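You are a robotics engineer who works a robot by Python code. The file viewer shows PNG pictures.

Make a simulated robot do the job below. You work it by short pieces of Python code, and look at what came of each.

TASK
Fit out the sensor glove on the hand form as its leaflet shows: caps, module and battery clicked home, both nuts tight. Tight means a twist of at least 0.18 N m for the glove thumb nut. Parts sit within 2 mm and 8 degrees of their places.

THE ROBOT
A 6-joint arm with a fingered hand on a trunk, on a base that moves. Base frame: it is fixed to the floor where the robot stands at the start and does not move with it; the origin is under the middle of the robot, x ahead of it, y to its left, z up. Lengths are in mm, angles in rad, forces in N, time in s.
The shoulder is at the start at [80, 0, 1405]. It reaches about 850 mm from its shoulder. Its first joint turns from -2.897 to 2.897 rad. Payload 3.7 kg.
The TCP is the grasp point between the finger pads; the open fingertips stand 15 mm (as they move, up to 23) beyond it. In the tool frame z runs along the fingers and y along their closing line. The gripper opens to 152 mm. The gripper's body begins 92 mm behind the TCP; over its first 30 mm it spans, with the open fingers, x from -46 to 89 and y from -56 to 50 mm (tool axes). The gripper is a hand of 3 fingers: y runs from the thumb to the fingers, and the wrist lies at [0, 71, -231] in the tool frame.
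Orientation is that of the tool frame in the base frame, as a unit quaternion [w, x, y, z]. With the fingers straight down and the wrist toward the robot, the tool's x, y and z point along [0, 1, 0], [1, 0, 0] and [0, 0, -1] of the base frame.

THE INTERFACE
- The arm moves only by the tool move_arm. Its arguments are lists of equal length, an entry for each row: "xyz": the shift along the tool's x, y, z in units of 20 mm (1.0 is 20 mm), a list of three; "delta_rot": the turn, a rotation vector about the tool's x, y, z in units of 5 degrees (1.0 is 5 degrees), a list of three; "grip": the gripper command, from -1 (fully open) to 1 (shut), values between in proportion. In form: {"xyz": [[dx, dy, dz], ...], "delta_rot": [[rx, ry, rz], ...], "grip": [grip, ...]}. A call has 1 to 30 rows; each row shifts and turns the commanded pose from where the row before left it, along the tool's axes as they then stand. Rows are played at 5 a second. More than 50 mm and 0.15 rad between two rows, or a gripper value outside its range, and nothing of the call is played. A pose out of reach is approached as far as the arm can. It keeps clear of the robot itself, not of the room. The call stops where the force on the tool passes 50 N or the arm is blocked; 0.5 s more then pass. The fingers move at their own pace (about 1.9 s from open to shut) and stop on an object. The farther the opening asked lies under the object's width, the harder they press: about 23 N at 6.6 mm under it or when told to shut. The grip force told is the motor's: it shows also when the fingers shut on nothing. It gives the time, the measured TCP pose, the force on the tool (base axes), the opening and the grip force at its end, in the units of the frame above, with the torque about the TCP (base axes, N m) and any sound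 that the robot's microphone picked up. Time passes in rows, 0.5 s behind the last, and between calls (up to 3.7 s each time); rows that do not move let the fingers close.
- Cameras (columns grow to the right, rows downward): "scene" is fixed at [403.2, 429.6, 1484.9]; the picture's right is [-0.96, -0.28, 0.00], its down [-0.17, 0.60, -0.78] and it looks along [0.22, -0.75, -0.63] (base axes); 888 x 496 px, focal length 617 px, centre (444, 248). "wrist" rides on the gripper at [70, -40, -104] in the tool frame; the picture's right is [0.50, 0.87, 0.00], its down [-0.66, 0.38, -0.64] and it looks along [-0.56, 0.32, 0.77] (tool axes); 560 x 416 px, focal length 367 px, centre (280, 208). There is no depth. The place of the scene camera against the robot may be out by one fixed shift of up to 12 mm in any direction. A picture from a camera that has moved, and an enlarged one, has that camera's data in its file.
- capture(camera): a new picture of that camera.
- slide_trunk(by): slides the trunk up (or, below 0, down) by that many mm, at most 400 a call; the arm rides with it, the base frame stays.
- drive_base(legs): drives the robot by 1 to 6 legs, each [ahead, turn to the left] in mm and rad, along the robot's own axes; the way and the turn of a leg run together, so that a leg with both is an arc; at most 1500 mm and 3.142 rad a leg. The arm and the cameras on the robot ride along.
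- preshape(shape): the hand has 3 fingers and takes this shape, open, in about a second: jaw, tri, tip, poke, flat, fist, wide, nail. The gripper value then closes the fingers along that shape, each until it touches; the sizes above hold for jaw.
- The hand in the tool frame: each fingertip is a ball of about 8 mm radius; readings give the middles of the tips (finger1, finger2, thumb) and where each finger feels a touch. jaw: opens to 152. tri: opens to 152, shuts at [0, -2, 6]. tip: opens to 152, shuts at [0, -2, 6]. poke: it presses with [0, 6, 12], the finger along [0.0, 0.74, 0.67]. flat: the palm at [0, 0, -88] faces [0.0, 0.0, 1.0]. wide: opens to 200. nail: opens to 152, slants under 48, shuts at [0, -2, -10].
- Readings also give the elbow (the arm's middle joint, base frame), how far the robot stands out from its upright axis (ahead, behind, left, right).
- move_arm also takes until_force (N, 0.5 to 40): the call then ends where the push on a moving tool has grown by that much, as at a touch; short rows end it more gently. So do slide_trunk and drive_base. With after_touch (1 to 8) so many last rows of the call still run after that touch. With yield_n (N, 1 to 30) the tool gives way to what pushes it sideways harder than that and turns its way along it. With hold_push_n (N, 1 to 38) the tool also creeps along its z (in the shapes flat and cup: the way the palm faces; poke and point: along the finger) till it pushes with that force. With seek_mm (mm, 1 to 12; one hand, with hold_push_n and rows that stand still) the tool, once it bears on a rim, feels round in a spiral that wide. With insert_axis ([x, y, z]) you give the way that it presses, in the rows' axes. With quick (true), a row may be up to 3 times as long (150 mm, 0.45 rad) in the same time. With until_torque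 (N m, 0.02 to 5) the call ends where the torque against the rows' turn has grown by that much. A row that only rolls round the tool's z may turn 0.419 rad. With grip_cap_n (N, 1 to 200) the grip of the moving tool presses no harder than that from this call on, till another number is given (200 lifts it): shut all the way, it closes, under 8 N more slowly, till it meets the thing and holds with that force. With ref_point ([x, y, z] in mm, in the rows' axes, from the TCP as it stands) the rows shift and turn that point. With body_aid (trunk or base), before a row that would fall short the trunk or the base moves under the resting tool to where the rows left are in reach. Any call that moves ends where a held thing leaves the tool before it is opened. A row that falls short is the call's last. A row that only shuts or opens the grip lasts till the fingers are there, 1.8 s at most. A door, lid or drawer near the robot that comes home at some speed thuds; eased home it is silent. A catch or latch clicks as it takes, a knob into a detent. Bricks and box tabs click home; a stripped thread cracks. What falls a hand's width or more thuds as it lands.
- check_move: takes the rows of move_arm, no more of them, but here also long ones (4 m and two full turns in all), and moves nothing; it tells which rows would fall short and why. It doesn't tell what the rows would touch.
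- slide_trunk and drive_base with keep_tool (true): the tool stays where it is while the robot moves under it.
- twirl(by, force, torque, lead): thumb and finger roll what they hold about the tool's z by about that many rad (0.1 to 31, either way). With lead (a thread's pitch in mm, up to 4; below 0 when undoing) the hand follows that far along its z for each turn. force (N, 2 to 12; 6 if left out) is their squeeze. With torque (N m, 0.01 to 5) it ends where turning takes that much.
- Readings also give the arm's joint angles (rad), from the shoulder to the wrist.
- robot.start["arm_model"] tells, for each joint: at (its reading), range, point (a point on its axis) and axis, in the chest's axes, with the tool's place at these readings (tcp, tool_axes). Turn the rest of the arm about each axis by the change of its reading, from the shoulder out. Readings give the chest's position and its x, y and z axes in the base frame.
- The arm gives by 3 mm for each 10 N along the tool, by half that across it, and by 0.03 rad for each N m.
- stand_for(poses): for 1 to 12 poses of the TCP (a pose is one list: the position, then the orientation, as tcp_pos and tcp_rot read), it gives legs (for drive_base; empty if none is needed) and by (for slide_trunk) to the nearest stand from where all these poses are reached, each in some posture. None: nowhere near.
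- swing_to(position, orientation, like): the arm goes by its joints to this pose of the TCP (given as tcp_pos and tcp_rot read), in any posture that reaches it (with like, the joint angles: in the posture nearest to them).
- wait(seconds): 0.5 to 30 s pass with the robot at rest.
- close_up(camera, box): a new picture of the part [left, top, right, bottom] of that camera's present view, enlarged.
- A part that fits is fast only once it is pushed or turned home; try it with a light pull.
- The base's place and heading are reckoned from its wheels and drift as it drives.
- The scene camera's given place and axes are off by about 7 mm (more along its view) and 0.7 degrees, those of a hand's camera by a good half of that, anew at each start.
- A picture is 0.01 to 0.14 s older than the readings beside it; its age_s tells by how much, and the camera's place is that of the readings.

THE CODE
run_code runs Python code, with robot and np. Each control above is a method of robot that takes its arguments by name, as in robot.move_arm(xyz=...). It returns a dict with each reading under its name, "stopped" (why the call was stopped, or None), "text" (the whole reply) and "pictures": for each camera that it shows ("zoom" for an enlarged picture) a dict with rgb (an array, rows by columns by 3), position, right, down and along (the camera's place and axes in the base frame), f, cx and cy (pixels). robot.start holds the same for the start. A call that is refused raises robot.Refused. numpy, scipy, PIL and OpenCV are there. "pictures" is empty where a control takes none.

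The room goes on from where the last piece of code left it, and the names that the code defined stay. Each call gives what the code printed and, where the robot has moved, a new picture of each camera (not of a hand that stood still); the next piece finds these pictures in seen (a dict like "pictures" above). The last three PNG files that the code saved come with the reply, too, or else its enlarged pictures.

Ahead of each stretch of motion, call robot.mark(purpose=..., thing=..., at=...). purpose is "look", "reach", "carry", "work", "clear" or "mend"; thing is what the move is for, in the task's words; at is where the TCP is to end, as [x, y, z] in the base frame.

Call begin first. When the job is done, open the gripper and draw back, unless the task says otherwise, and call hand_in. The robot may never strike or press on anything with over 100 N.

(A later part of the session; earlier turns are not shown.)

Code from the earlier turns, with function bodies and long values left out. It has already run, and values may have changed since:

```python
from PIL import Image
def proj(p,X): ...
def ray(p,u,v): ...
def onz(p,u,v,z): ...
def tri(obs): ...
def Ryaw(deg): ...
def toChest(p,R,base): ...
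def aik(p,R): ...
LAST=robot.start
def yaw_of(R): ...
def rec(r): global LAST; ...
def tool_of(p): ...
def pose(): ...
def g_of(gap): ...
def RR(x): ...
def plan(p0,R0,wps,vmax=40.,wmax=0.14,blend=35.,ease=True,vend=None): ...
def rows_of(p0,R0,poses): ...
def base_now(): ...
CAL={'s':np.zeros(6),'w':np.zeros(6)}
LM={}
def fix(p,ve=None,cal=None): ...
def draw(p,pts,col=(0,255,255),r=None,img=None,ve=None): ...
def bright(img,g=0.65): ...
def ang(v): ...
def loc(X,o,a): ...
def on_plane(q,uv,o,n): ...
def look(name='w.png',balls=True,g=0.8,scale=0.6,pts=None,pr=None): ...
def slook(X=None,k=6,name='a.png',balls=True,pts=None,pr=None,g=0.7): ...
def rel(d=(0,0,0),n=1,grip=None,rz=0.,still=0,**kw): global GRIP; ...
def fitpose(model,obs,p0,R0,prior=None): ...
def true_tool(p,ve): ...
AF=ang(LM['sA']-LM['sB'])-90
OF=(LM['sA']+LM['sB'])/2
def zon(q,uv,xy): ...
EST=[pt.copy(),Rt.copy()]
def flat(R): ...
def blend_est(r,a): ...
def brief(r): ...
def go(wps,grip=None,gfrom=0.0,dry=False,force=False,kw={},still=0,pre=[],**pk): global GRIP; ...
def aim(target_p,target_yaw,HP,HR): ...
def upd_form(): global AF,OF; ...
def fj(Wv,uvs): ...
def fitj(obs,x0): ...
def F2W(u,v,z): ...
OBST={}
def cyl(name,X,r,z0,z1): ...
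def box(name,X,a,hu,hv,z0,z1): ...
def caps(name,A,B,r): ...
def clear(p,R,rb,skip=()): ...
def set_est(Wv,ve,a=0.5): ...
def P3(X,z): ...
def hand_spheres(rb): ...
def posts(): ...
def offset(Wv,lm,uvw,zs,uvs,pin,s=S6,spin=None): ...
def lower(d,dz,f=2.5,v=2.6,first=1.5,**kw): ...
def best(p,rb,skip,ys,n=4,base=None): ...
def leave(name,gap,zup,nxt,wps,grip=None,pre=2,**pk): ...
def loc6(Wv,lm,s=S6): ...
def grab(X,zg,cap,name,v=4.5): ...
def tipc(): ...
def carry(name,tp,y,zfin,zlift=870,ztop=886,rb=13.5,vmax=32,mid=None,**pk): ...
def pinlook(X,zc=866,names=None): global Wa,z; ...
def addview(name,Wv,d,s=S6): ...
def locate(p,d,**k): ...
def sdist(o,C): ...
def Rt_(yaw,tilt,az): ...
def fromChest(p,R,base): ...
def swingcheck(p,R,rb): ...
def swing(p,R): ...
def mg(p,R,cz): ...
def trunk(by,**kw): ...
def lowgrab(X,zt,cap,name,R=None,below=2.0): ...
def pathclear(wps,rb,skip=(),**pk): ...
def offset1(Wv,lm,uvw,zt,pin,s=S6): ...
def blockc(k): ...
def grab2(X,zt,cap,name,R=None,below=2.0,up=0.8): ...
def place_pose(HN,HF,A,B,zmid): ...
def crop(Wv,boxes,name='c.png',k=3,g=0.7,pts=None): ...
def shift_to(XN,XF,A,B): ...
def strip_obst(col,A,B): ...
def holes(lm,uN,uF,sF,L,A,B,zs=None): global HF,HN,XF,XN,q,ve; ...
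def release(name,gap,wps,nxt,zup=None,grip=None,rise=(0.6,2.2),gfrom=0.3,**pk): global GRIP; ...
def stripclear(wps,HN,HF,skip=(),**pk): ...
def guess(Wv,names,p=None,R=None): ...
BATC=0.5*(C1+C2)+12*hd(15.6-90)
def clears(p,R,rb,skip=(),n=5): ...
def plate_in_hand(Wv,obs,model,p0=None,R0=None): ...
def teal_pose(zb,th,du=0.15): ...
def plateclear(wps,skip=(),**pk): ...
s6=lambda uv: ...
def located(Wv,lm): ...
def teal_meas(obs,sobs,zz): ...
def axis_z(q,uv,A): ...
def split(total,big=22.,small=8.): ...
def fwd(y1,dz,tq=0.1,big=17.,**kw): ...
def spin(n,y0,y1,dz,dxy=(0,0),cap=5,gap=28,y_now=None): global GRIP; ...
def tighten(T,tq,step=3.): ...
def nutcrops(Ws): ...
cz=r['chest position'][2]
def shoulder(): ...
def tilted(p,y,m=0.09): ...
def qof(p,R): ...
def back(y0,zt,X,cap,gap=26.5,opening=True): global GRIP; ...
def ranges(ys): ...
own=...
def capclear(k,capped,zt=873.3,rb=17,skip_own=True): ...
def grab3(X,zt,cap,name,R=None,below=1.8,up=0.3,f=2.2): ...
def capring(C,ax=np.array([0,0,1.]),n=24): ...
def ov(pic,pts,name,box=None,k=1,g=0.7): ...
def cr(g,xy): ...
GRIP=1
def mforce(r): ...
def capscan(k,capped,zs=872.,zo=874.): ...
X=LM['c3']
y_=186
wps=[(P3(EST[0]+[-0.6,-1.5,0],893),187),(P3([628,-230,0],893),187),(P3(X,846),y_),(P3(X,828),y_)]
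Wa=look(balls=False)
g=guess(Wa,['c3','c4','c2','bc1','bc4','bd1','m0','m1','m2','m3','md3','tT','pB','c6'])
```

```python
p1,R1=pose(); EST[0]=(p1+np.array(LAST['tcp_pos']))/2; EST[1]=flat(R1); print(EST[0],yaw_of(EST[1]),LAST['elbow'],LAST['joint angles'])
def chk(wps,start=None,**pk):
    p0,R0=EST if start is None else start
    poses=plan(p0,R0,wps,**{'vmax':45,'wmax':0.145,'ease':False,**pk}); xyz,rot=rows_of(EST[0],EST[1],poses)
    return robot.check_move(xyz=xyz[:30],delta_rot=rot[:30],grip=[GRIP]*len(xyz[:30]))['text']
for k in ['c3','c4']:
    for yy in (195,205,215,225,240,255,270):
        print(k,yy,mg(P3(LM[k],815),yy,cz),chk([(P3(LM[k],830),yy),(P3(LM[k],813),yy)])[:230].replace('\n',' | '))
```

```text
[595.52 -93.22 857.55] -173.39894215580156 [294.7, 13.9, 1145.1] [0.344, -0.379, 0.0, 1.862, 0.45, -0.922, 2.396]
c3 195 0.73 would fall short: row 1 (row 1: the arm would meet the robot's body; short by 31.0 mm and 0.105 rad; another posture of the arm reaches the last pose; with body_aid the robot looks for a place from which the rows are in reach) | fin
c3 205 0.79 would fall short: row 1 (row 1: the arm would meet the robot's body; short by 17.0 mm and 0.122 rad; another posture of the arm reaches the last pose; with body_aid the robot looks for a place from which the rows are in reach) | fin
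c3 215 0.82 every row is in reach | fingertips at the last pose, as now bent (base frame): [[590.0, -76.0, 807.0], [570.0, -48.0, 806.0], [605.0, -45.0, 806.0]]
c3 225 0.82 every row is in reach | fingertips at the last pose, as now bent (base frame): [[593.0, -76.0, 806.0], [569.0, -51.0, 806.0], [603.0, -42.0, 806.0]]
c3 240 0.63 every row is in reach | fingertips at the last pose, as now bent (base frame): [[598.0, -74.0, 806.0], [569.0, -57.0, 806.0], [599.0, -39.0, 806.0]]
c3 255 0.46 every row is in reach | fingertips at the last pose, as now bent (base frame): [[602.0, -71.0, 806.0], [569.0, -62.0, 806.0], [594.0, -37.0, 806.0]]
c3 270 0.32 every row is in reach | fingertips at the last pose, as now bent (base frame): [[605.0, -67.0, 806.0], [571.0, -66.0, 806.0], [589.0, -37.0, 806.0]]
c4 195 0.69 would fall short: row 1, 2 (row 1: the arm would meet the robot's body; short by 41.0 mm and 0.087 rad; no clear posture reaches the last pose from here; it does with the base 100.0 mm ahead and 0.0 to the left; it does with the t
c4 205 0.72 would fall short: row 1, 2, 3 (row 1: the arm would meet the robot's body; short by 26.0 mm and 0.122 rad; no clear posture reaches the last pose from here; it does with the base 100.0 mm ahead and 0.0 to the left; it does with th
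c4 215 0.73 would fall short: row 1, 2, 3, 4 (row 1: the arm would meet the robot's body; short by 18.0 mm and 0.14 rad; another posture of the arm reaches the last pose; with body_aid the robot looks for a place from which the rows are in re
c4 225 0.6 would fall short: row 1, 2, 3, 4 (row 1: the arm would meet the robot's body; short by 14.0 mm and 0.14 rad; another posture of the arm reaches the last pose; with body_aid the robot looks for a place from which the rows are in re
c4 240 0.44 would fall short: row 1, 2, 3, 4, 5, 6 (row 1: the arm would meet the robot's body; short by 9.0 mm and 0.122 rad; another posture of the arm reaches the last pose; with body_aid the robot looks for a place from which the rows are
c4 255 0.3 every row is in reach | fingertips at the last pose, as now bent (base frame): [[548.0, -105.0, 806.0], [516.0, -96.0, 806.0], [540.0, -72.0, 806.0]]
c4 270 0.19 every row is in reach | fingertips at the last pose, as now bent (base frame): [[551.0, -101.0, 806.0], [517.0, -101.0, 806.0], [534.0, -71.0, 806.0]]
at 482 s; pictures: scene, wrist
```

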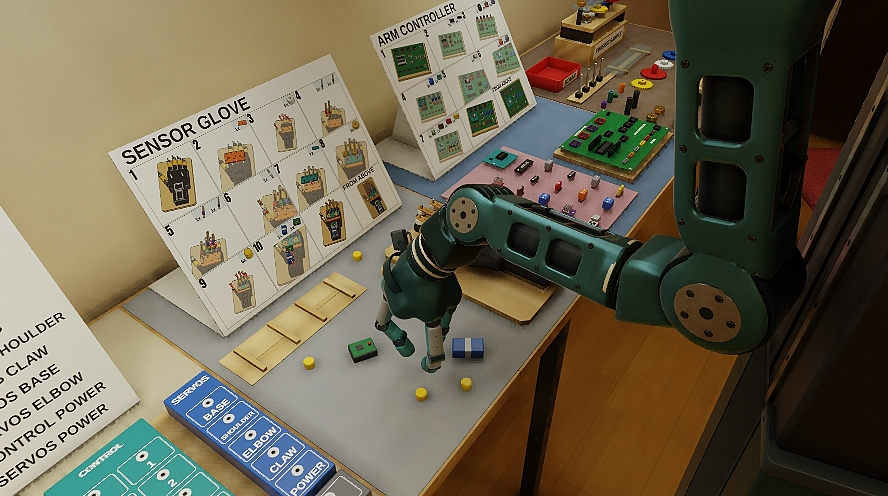

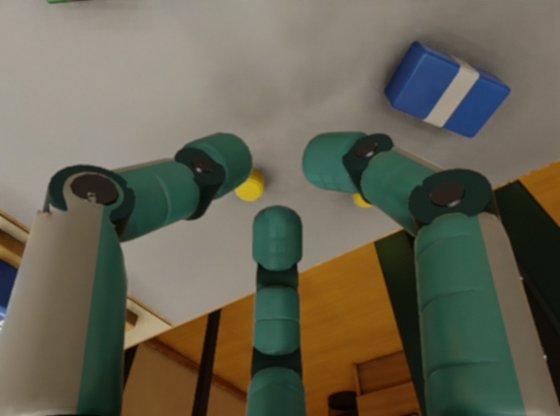

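```python
def qat(p,R,czz=None):
    b=base_now(); q_=aik(*toChest(np.array(p,float),RR(R),(b[0],b[1],b[2],cz if czz is None else czz))); return None if q_ is None else np.round(q_,2)
for k,Xk,ys in [('c3',LM['c3'],(205,215,225)),('c4',LM['c4'],(240,250,255,260,270)),('bat',BATC,(160,180,200,220,240,255,270)),('c2',LM['c2'],(185,200,220))]:
    for yy in ys: print(k,yy,qat(P3(Xk,814),yy),qat(P3(Xk,830),yy),mg(P3(Xk,815),yy,cz))
```

```text
c3 205 [ 0.28 -0.36  0.    1.68  0.64 -0.91  2.02] [ 0.28 -0.37  0.    1.75  0.62 -0.96  2.06] 0.79
c3 215 [ 0.32 -0.33  0.    1.66  0.7  -1.05  1.83] [ 0.32 -0.35  0.    1.73  0.68 -1.1   1.87] 0.82
c3 225 [ 0.35 -0.3   0.    1.64  0.72 -1.19  1.66] [ 0.35 -0.32  0.    1.71  0.7  -1.23  1.71] 0.82
c4 240 [ 0.69 -0.31  0.    1.64  0.67 -1.56  1.21] [ 0.69 -0.33  0.    1.72  0.67 -1.61  1.24] 0.44
c4 250 [ 0.67 -0.28  0.    1.62  0.63 -1.66  1.09] [ 0.67 -0.3   0.    1.7   0.63 -1.71  1.13] 0.35
c4 255 [ 0.65 -0.26  0.    1.61  0.6  -1.7   1.04] [ 0.65 -0.28  0.    1.69  0.61 -1.75  1.07] 0.3
c4 260 [ 0.64 -0.25  0.    1.6   0.58 -1.74  0.98] [ 0.64 -0.26  0.    1.67  0.59 -1.79  1.02] 0.26
c4 270 [ 0.6  -0.22  0.    1.58  0.53 -1.82  0.87] [ 0.6  -0.24  0.    1.65  0.53 -1.87  0.9 ] 0.19
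bat 160 [ 0.66 -0.39  0.    1.7   0.42 -0.7   2.48] [ 0.66 -0.41  0.    1.77  0.4  -0.75  2.51] 0.52
bat 180 [ 0.79 -0.35  0.    1.67  0.66 -0.96  1.95] [ 0.79 -0.37  0.    1.75  0.64 -1.    1.99] 0.8
bat 200 [ 0.85 -0.29  0.    1.63  0.72 -1.23  1.62] [ 0.85 -0.31  0.    1.71  0.71 -1.27  1.66] 0.78
bat 220 [ 0.86 -0.22  0.    1.58  0.7  -1.47  1.35] [ 0.86 -0.24  0.    1.65  0.7  -1.51  1.39] 0.54
bat 240 [ 0.83 -0.16  0.    1.52  0.63 -1.67  1.11] [ 0.83 -0.17  0.    1.59  0.64 -1.72  1.15] 0.34
bat 255 [ 0.79 -0.11  0.    1.47  0.56 -1.79  0.93] [ 0.79 -0.12  0.    1.55  0.56 -1.85  0.97] 0.21
bat 270 [ 0.74 -0.07  0.    1.43  0.46 -1.89  0.74] [ 0.74 -0.09  0.    1.51  0.47 -1.95  0.77] 0.11
c2 185 [ 0.03  0.09  0.    1.25  0.24 -0.67  2.78] [ 0.03  0.07  0.    1.34  0.22 -0.73  2.8 ] 0.22
c2 200 [ 0.08  0.11  0.    1.22  0.5  -0.77  2.34] [ 0.08  0.09  0.    1.31  0.46 -0.83  2.38] 0.66
c2 220 [ 0.14  0.17  0.    1.15  0.68 -0.98  1.9 ] [ 0.14  0.15  0.    1.24  0.65 -1.03  1.95] 1.03
at 482 s; pictures: none, as the robot has not moved
```

```python
X=LM['c3']; y_=220
robot.mark(purpose='reach',thing='yellow cap',at=[float(X[0]),float(X[1]),815.5])
wps=[(P3(X+[3,-14,0],845),211),(P3(X,828),y_)]
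print(pathclear(wps,20,skip=('c3',)), chk(wps)[:120])
r=go(wps,vmax=30)
Wa=look(balls=False); z=slook(balls=False,X=P3(X,815)); g=guess(Wa,['c3','c4','c2','bc4','m0','m1','m2','m3','md3']); print(g)
```

```text
(34.1, 'batt', 1) every row is in reach
fingertips at the last pose, as now bent (base frame): [[592.0, -76.0, 821.0], [570.0, -50.0, 821.
rows 7 min margin 0.67 at 0 max jump 0.12 q_end [ 0.34 -0.33  0.    1.71  0.69 -1.16  1.78]
t 483.3 p [587.1, -55.0, 824.1] yaw -140.3 F [0.6, -0.1, 0.5] M [-0.01, 0.02, 0.01] gap 23.4 ff 0.1 tips [[17.0, 10.3, 5.9], [-16.4, 10.9, 6.7], [-0.4, -20.2, 5.8]]
   read-est [-0.42  1.38 -3.05] [-0.    0.18 -0.31]
{'c3': (498, 308), 'c4': (690, 430), 'c2': (-230, -1591), 'bc4': (6009, 10481), 'm0': (-1109, 1550), 'm1': (-612, 1553), 'm2': (-105, 1552), 'm3': (407, 1558), 'md3': (515, -776)}
at 483 s; pictures: scene, wrist, w.png, a.png
```

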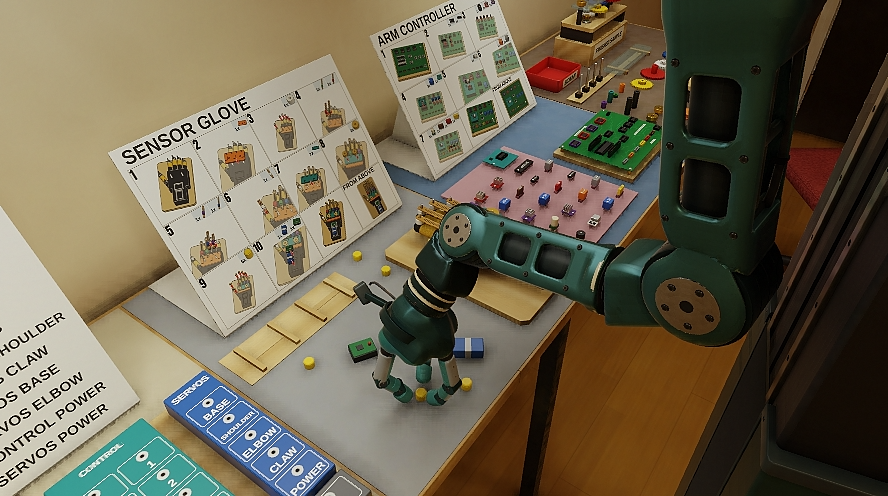

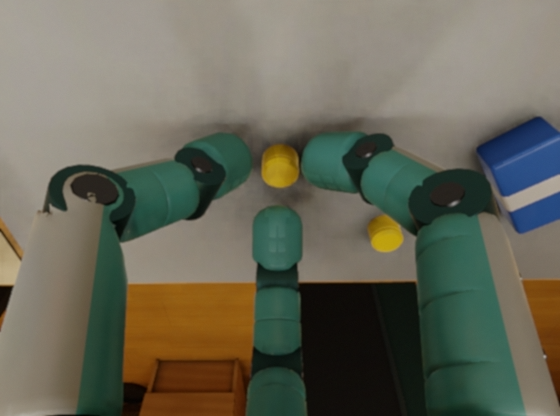

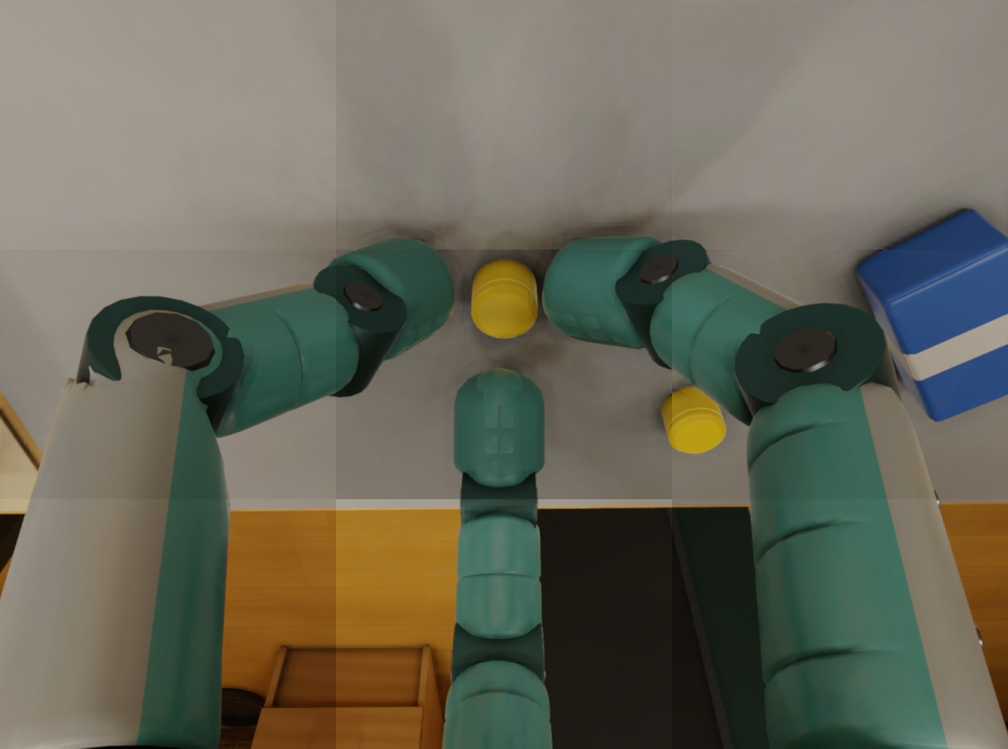

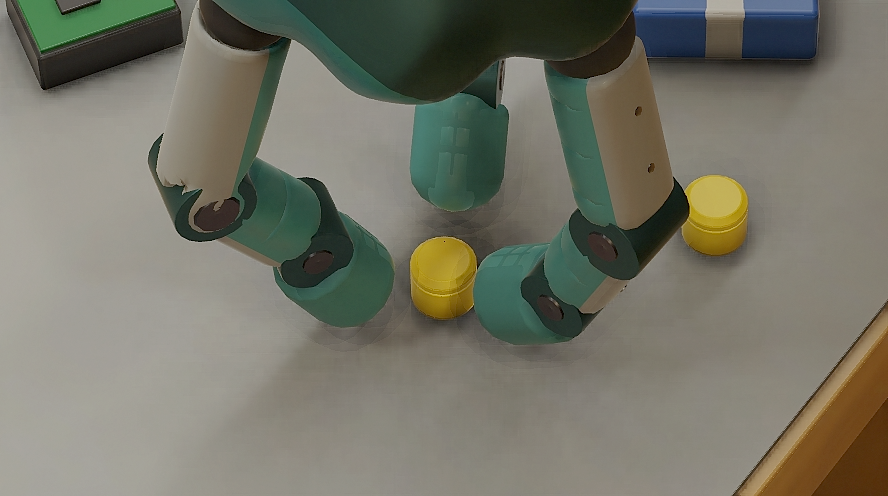

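```python
g={'c3':(504,312),'c4':(695,432)}; crop(Wa,list(g.values()))
print(pose()[0])
```

```text
[588.15 -55.57 825.8 ]
at 483 s; pictures: c.png
```

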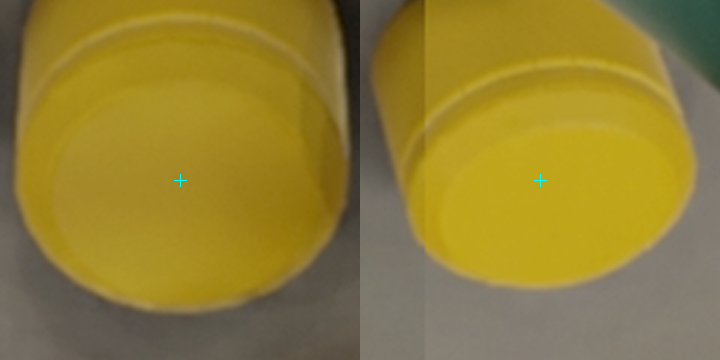

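```python
lm=cr(g,[(184,192),(556,207)]); ve=loc6(Wa,lm); q=fix(Wa,ve)
print((LM['c3']-EST[0])@EST[1])
zf=fix(z); tips=np.array(LAST['fingertips'])@EST[1].T+EST[0]
img=draw(zf,tips,r=8,img=bright(np.asarray(z['rgb']),0.7)); img=draw(zf,[LM['c3'],LM['c4']],col=(255,0,255),r=6,img=img); Image.fromarray(img).save('a.png')
```

```text
locate worst px 0.6
tool [588.64 -55.07 825.21] yaw -140.13 [-0.08  0.13] | est was [-0.63 -1.46  2.48] -140.03 [-0.02 -0.  ]
[ 0.87  1.48 14.41]
at 483 s; pictures: a.png
```

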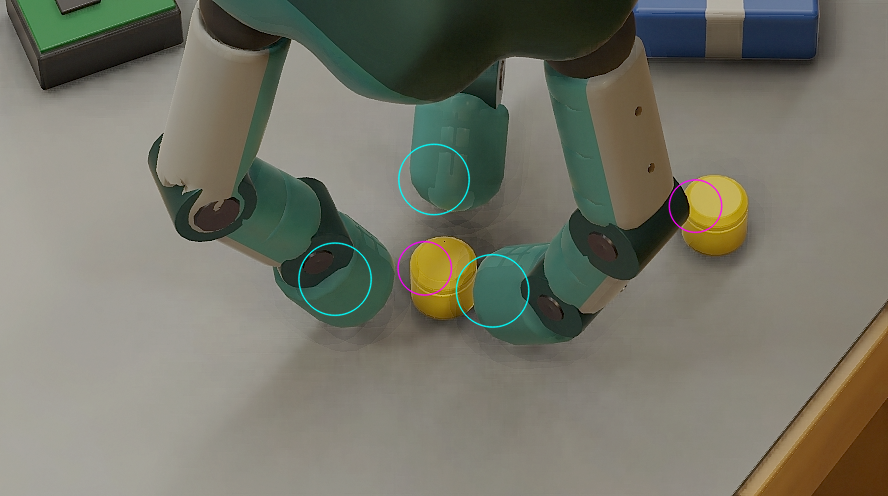

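```python
print(CAL)
print(proj(z,LM['c3']),proj(fix(z),LM['c3']),proj(z,LM['c4']),proj(fix(z),LM['c4']))
print(onz(fix(z),443.5,261,810.8),onz(fix(z),716,200,810.8),LM['c3'],LM['c4'])
```

```text
{'s': array([-11.98,   5.5 ,   0.18,  -0.  ,  -0.  ,  -0.01]), 'w': array([ 1.05, -0.86, -6.04,  0.  ,  0.  , -0.  ])}
[387.74 301.5 ] [444.06 259.75] [660.6  235.54] [716.21 196.16]
[588.06 -56.3  810.8 ] [534.09 -90.17 810.8 ] [588.05 -56.66 810.8 ] [534.33 -91.24 810.8 ]
at 483 s; pictures: none, as the robot has not moved
```

```python
Xg=LM['c3']-EST[1]@[0.2,1.0,0]
ok=grab3(Xg,815.2,6,'yellow cap',R=Ryaw(y_)); print(ok)
Wa=look(balls=False); crop(Wa,[(503,345)])
```

```text
t 485.0 p [588.0, -56.5, 816.1] yaw -140.5 F [-0.5, 0.1, 0.7] M [0.01, 0.0, 0.0] gap 23.4 ff 0.1 tips [[17.0, 10.3, 5.9], [-16.4, 10.9, 6.7], [-0.4, -20.2, 5.8]]
z 816.6294572127539 None
t 486.2 p [587.9, -56.5, 816.1] yaw -140.5 F [0.4, -0.2, 0.3] M [0.02, 0.02, 0.0] gap 11.9 ff 6.0 tips [[10.9, 7.2, 5.8], [-12.4, 7.8, 5.8], [-0.3, -13.0, 6.7]]
   > mean force: [0.12, 0.19, 0.18]
   > touch: [[5.9, 3.0, 6.1], [-5.3, 4.6, 5.9], [-0.2, -6.6, 6.3]]
True
at 486 s; pictures: scene, wrist, w.png, c.png
```

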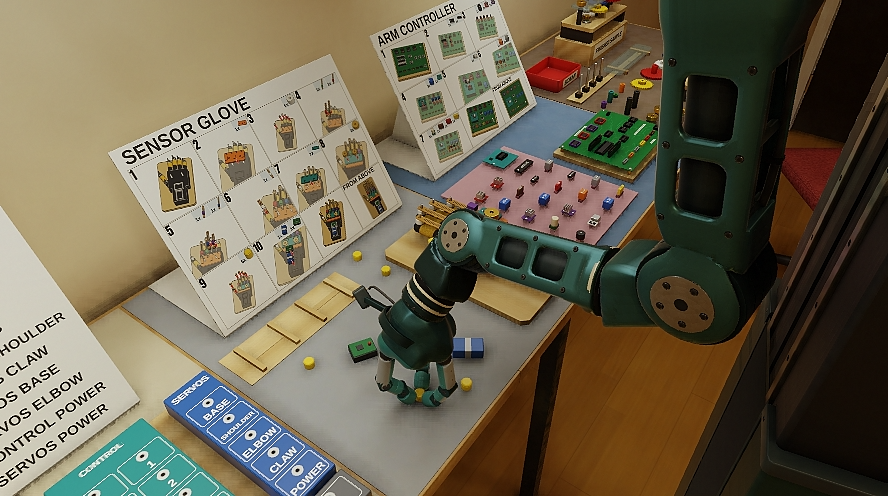

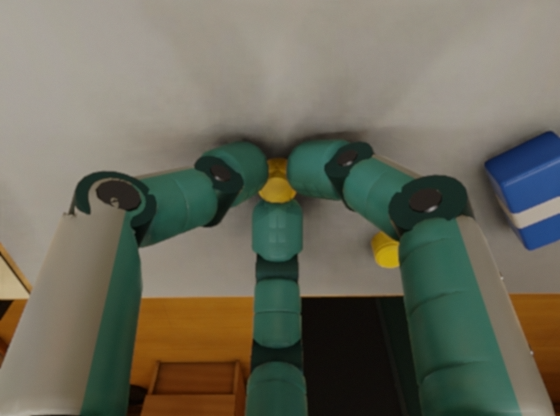

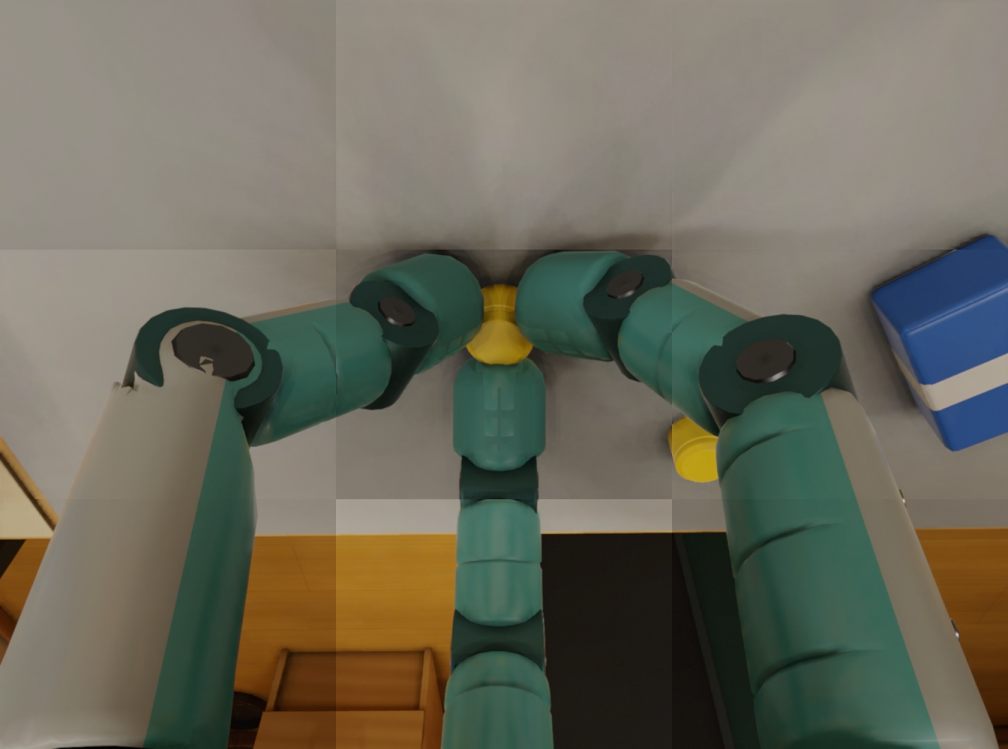

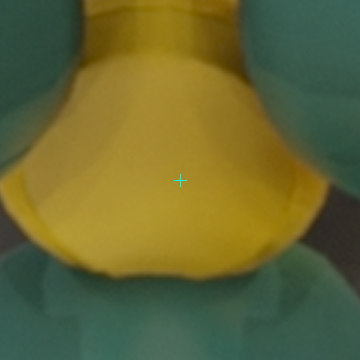

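```python
OBST.pop('c3',None); X=LM['pR']
robot.mark(purpose='carry',thing='yellow cap',at=[float(X[0]),float(X[1]),873.5])
p=EST[0].copy()
r=go([(p+[0,0,6],EST[1]),(p+[2,-6,26],EST[1])],vmax=10)
Wa=look(balls=False); z=slook(balls=False); crop(Wa,[(499,342.4)])
```

```text
rows 5 min margin 0.80 at 4 max jump 0.03 q_end [ 0.36 -0.33  0.    1.76  0.69 -1.21  1.8 ]
t 487.5 p [590.0, -64.3, 841.7] yaw -140.5 F [-0.4, 0.6, -0.8] M [0.0, -0.02, -0.02] gap 11.9 ff 5.9 tips [[10.9, 7.2, 5.8], [-12.4, 7.8, 5.8], [-0.3, -13.0, 6.7]]
   > touch: [[5.9, 3.0, 6.2], [-5.9, 3.4, 6.4], [0.2, -6.5, 6.6]]
   read-est [-0.31 -1.74 -0.3 ] [ 0.06  0.18 -0.5 ]
at 488 s; pictures: scene, wrist, w.png, a.png, c.png
```

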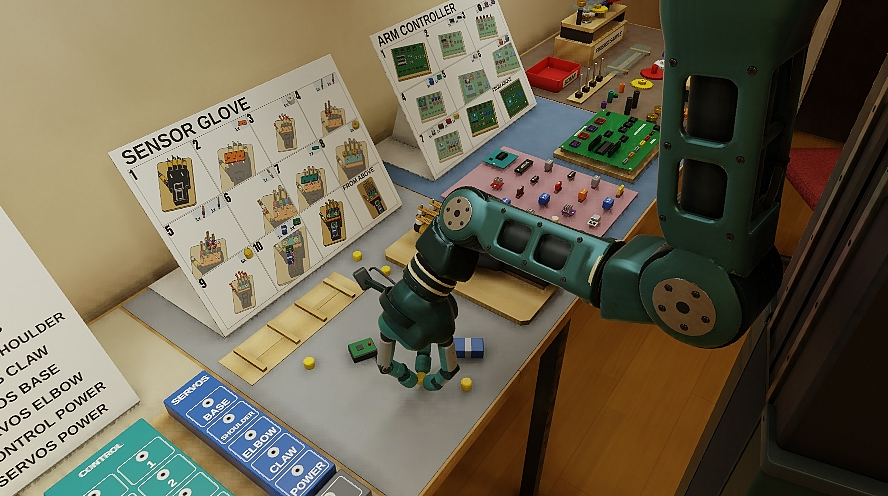

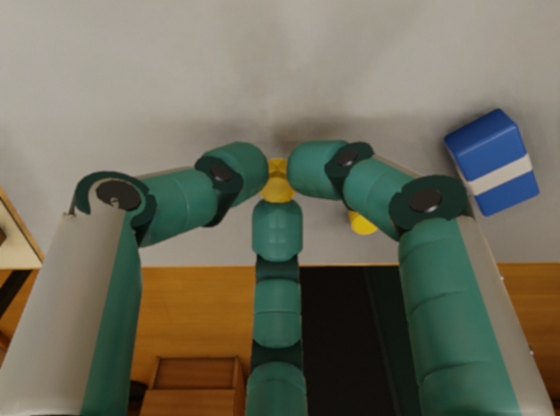

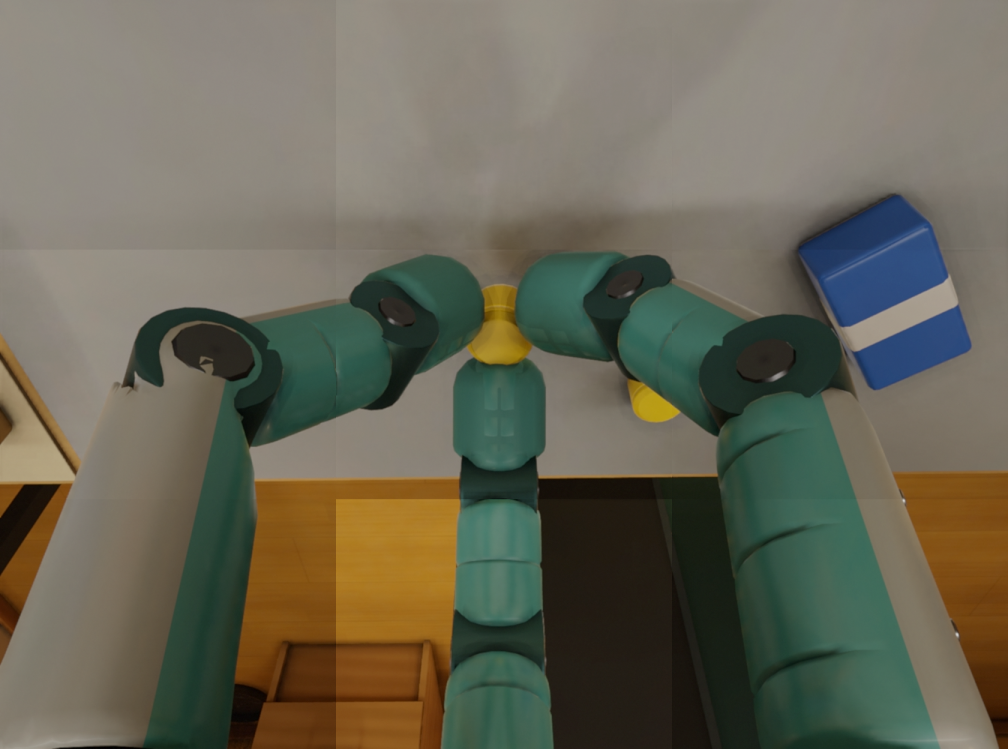

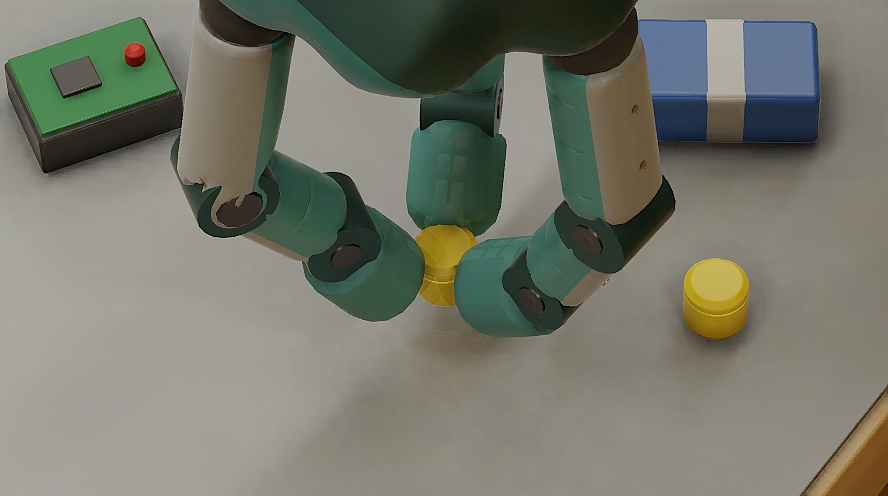

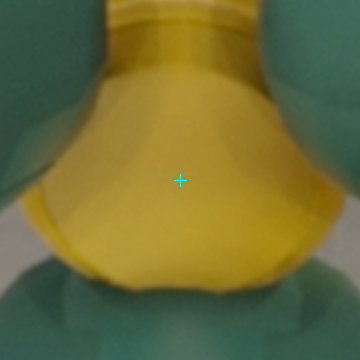

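```python
def circ(t):
    t=np.array(t)[:,:2]; A=2*(t[1:]-t[0]); b=(t[1:]**2).sum(1)-(t[0]**2).sum(); return np.linalg.solve(A,b)
def cap_in_hand(Wv,uv,cc):
    q=fix(Wv); t,Rm=tool_of(Wv); o=(q['position']-t)@Rm; d=ray(q,*s6(uv))@Rm
    s=((cc-o[:2])@d[:2])/(d[:2]@d[:2]); P=o+s*d; return P
print(circ([[11.9,7.1,0],[-12.5,7.2,0],[-0.3,-11.85,0]]),circ([[14.6,7.9,0],[-9,5.1,0],[-0.3,-12.2,0]]),circ(LAST['fingertips']))
print(cap_in_hand(Wa,(505,346),np.array([0.4,2.14])),cap_in_hand(Wa,(510.8,340.5),np.array([3.54,1.85])))
CT=cap_in_hand(Wa,(499.3,342.4),circ(LAST['fingertips'])+[0.4,0.8]); print(CT)
p1,R1=pose(); ve0=np.r_[(p1+np.array(LAST['tcp_pos']))/2-tool_of(Wa)[0],0,0,0]
C,e=tri([(fix(Wa,ve0),s6((499.3,342.4))),(fix(z),(445,249))]); print((C-(p1+np.array(LAST['tcp_pos']))/2)@R1,e)
y_=182; Rr=Ryaw(y_); H=P3(X,0)-P3(Rr@CT,0)
wps=[(P3([625,-200,0],899),205),(P3(H,902),y_),(P3(H,887),y_)]
print(pathclear(wps,15,skip=('pR','postpR')),chk(wps)[:100])
```

```text
[-0.32  1.57] [3.51 0.55] [-0.93  0.55]
[0.27 1.92 3.82] [3.34 1.52 1.97]
[-0.69  1.07  5.62]
[-0.96  0.66  6.16] [np.float64(0.5718051382440977), np.float64(0.571805138243956)]
(13.2, 'pL', 98) every row is in reach
fingertips at the last pose, as now bent (base frame): [[676.0, -432.0, 882.0]
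at 488 s; pictures: scene, wrist
```

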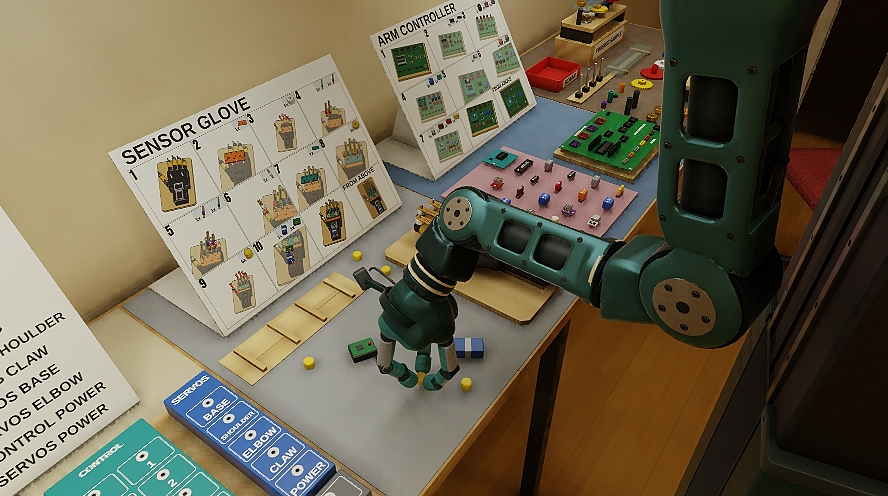

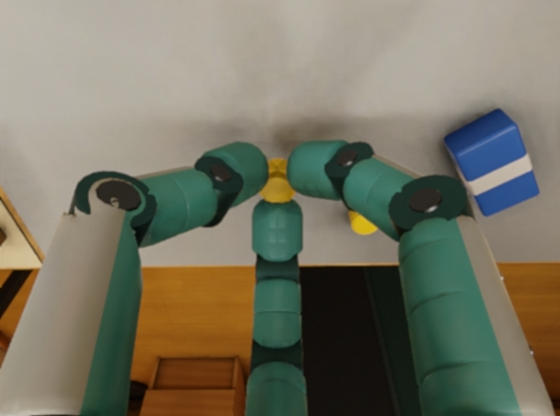

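```python
r=go(wps,vmax=34)
pinlook(X,868); g=guess(Wa,['pI','pM','pR','pL','q1','q2','q3','q4','sA','sB','tT','pB','c5','c6']); print(g)
```

```text
rows 14 min margin 0.54 at 5 max jump 0.17 q_end [ 0.92  0.56  0.    0.79  0.69 -1.09  1.83]
t 491.0 p [683.3, -420.6, 887.8] yaw -178.1 F [0.6, 0.1, 0.3] M [0.0, -0.01, 0.0] gap 11.9 ff 6.0 tips [[10.9, 7.2, 5.8], [-12.4, 7.8, 5.8], [-0.3, -13.0, 6.7]]
   > touch: [[6.4, 3.0, 6.3], [-5.7, 3.7, 5.7], [0.0, -7.2, 7.1]]
   read-est [-0.44 -0.64  1.03] [-0.12  0.11 -0.1 ]
{'pI': (376, 411), 'pM': (404, 334), 'pR': (498, 301), 'pL': (634, 306), 'q1': (553, 554), 'q2': (614, 525), 'q3': (679, 493), 'q4': (753, 460), 'sA': (616, 593), 'sB': (768, 531), 'tT': (408, 596), 'pB': (562, 625), 'c5': (70, 323), 'c6': (225, 430)}
at 491 s; pictures: scene, wrist, w.png, a.png
```

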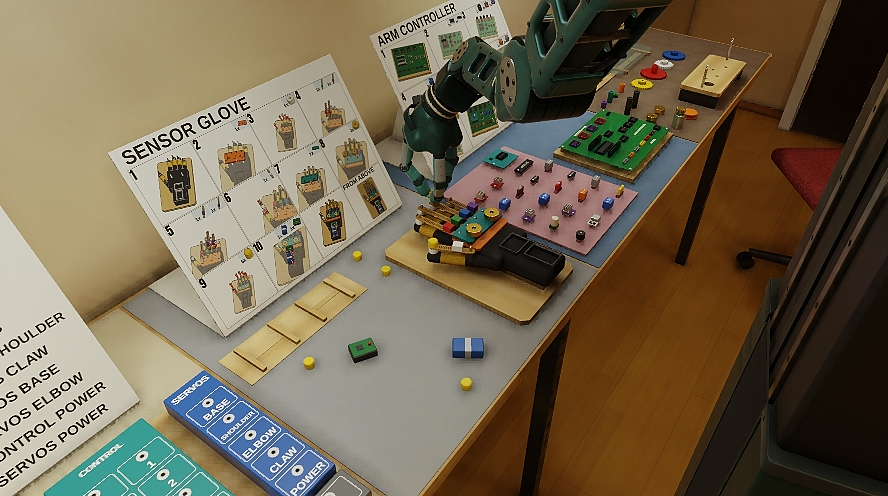

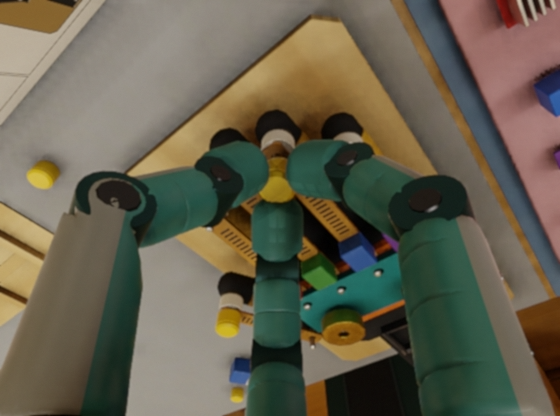

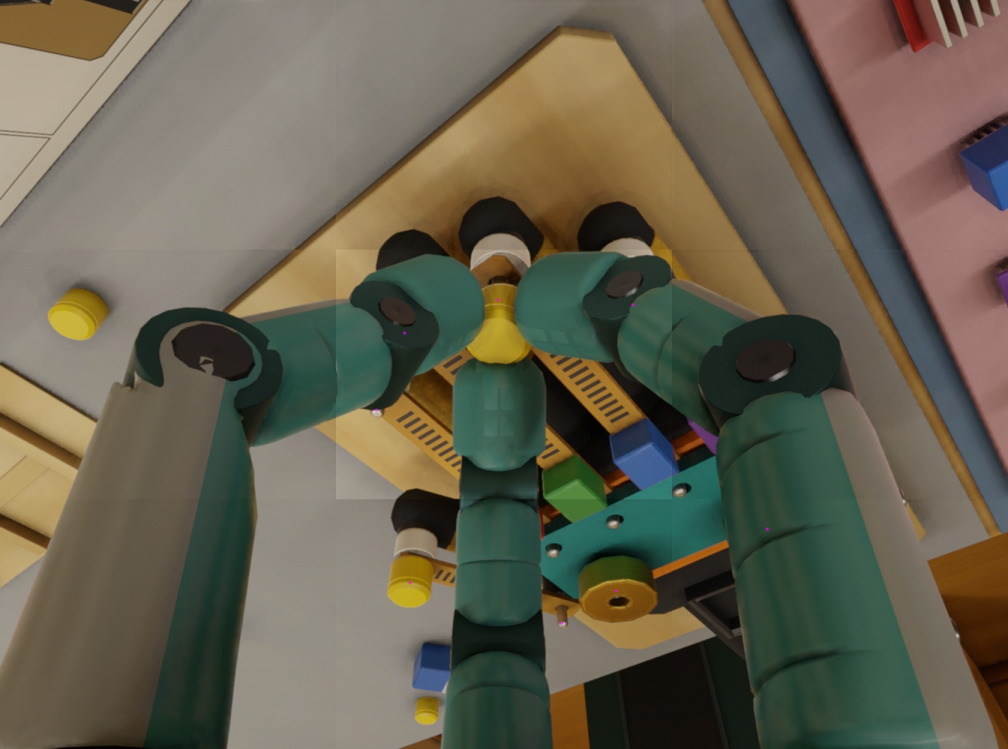

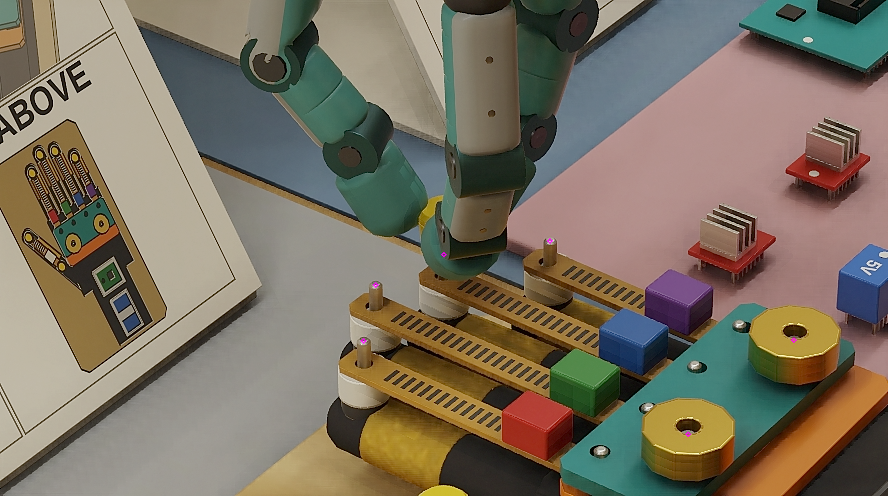

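```python
g={k:g[k] for k in ['pI','q1','q2','q3','tT','pB','c5']}; crop(Wa,list(g.values())+[(499.3,290)])
```

```text
at 491 s; pictures: c.png
```

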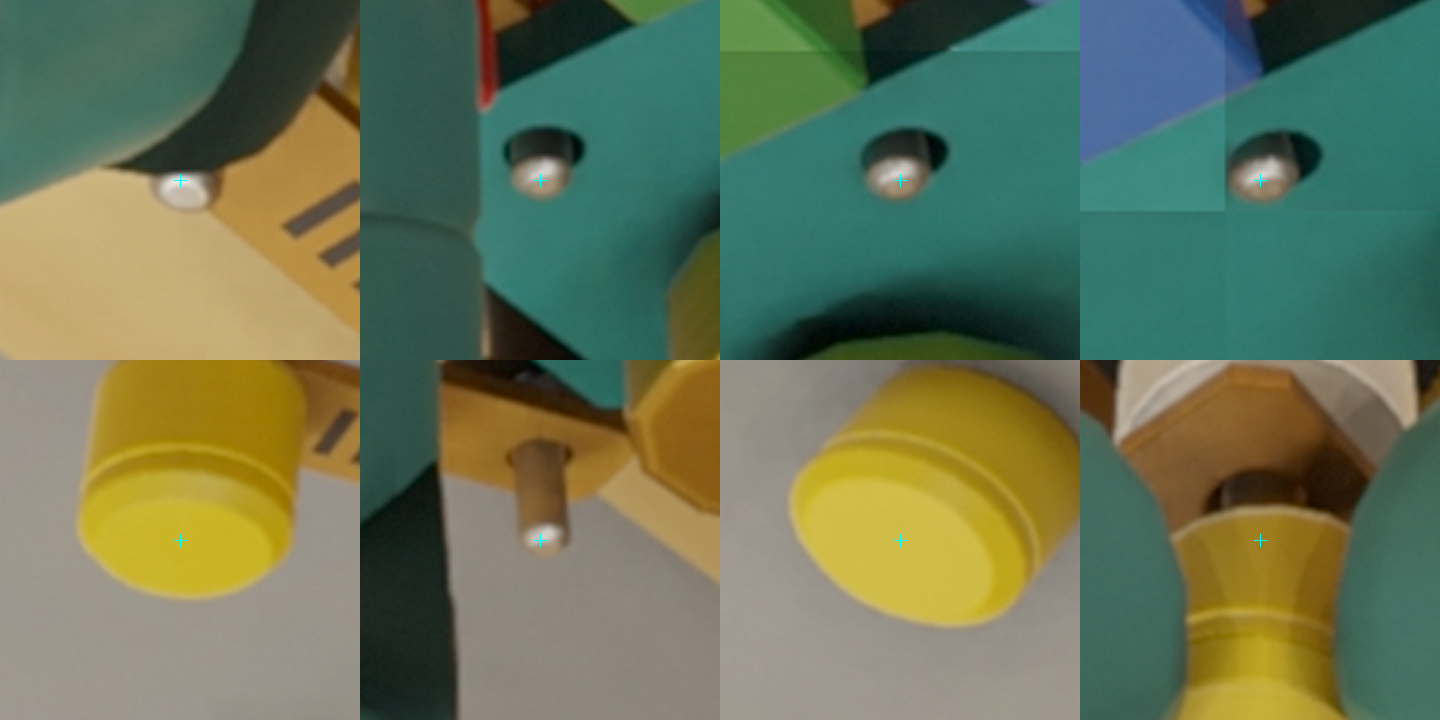

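```python
lm=cr(g,[(186,190),(541,179),(897,180),(1264,180),(None,None),(543,541),(895,547)]); ve=loc6(Wa,lm); q=fix(Wa,ve)
C=EST[0]+EST[1]@CT; print('cap top',C,'need',X-C)
print('first cap top z',axis_z(q,s6((408+(184-180)/5,596+(547-540)/5)),LM['pT']))
ov(q,list(capring(C))+[X,P3(X,858)],'c.png',box=(730,400,930,640),k=4)
```

```text
locate worst px 1.0
tool [ 684.51 -420.12  887.41] yaw -177.98 [-0.3  -0.16] | est was [-0.52  0.04  0.  ] -178.04 [-0.04 -0.05]
cap top [ 683.4  -419.48  881.79] need [ -0.33   0.31 -16.13]
first cap top z (np.float64(870.401764777687), np.float64(0.029908872816294483))
at 491 s; pictures: c.png
```

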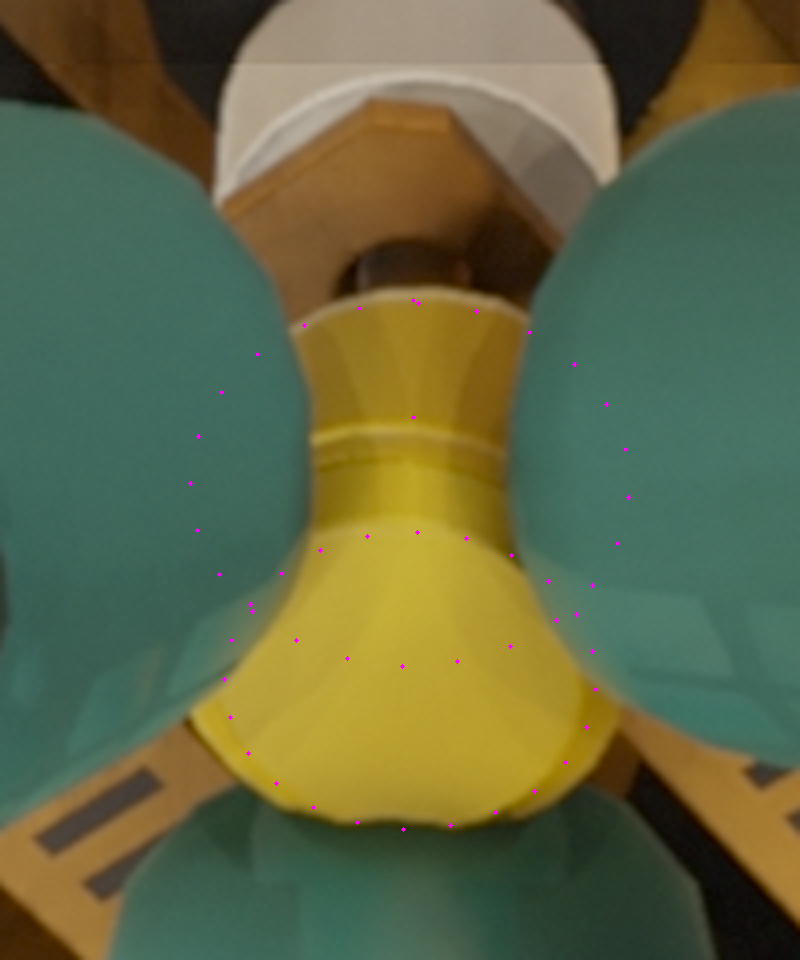

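```python
def press(depth,cap=12,f=14,name='yellow cap',step=1.2):
    robot.mark(purpose='work',thing=name,at=[float(EST[0][0]),float(EST[0][1]),float(EST[0][2]-2)])
    n=int(np.ceil(depth/step)); xyz=[[0,0,depth/n/20]]*n
    r=rec(robot.move_arm(xyz=xyz,delta_rot=[[0,0,0]]*n,grip=[GRIP]*n,grip_cap_n=cap,until_force=f))
    if not r['stopped']: EST[0]=EST[0]+EST[1]@[0,0,depth]
    return r
z0=EST[0][2]
r=lower([-0.35,0.35,0],10.3,f=3.0,v=2.8)
print('down',z0-EST[0][2],r['stopped'])
if z0-EST[0][2]>8:
    r=press(8.0); print('heard' , [l for l in r['text'].split('\n') if 'heard' in l])
pinlook(X,866)
```

```text
rows 4 min margin 0.68 at 3 max jump 0.02 q_end [ 0.92  0.58  0.    0.71  0.71 -1.04  1.79]
t 492.3 p [683.0, -420.7, 878.4] yaw -178.1 F [-0.5, 1.0, -0.1] M [-0.02, 0.01, 0.0] gap 11.4 ff 3.7 tips [[11.4, 7.1, 5.8], [-12.4, 7.8, 5.8], [-0.3, -13.0, 6.7]]
   > touch: [[6.7, 3.3, 5.4], [-5.9, 3.5, 6.8], [0.4, -7.2, 7.3]]
   read-est [-0.93 -0.94  0.99] [ 0.   -0.11 -0.08]
down 10.20094348205646 None
t 494.0 p [682.4, -420.7, 873.3] yaw -178.1 F [-0.6, 3.3, 8.5] M [0.02, -0.02, 0.03] gap 13.2 ff 12.3 tips [[10.3, 6.5, 4.3], [-12.0, 7.8, 5.2], [0.4, -12.3, 5.0]]
   > touch: [[5.2, 1.9, 4.7], [-7.1, 4.2, 4.8], [-1.3, -7.6, 5.1]]
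heard []
at 494 s; pictures: scene, wrist, w.png, a.png
```

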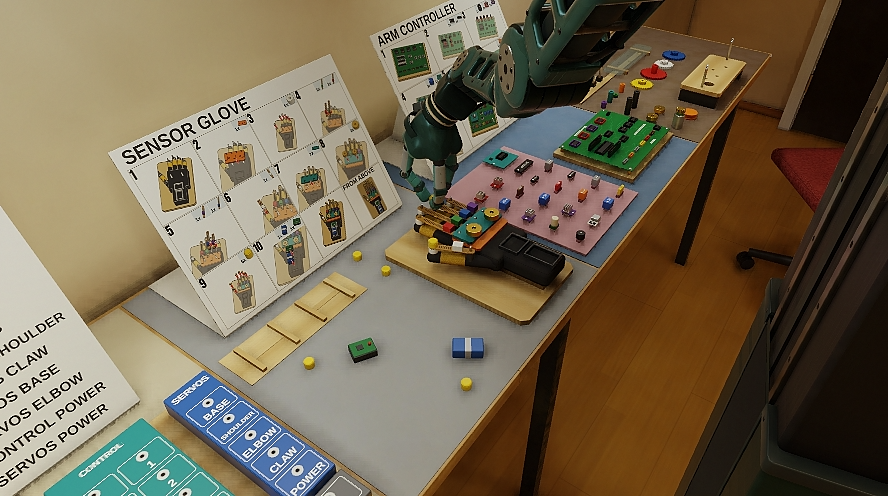

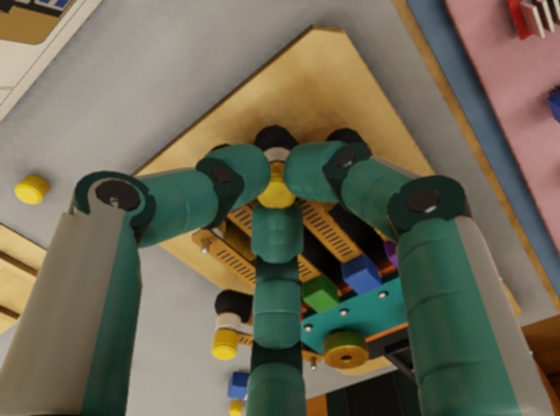

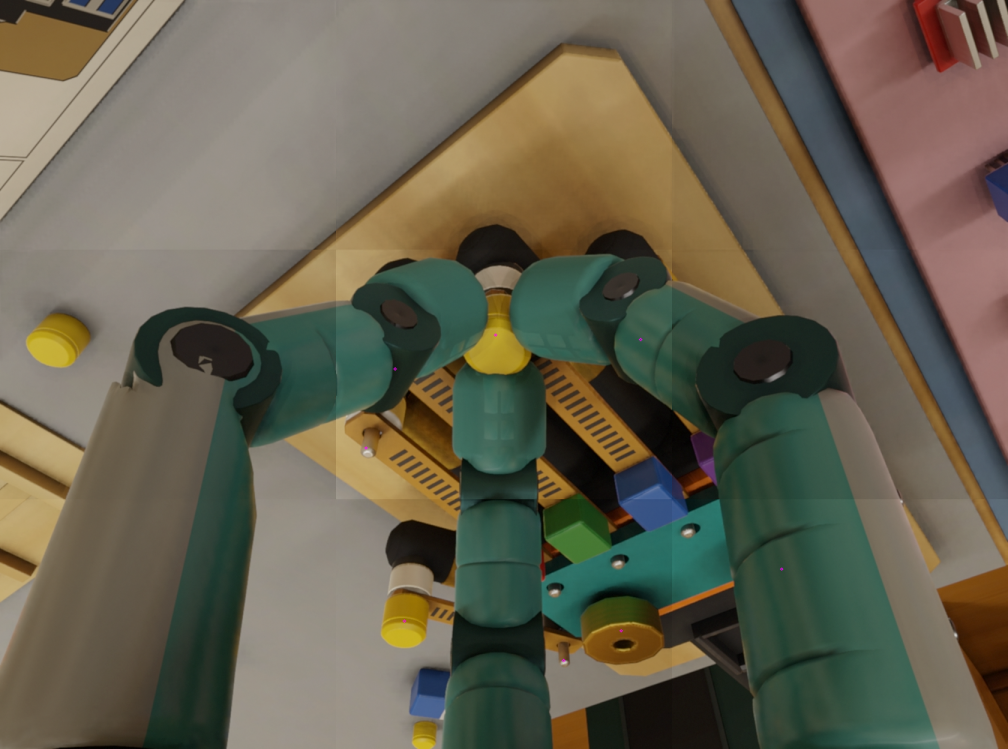

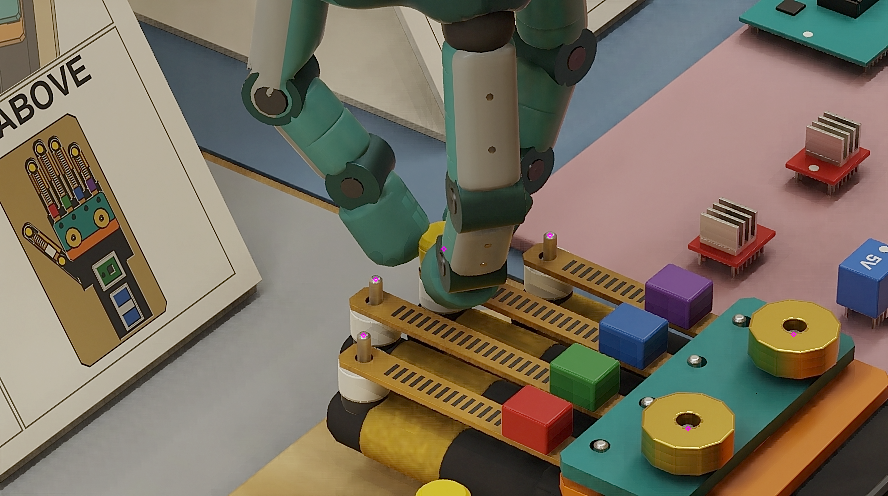

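```python
def heard(r): return [l for l in r['text'].split('\n') if 'heard' in l]
r=press(2.6,f=10,step=0.9); print(heard(r))
```

```text
t 494.9 p [682.3, -420.7, 872.8] yaw -178.1 F [-1.6, 3.1, 11.6] M [0.06, 0.01, -0.01] gap 13.3 ff 11.6 tips [[10.3, 6.5, 4.3], [-12.0, 7.8, 5.2], [0.4, -12.3, 5.0]]
   > touch: [[6.0, 3.4, 5.5], [-7.1, 4.7, 6.2], [-1.4, -7.0, 5.6]]
[]
at 495 s; pictures: scene, wrist
```

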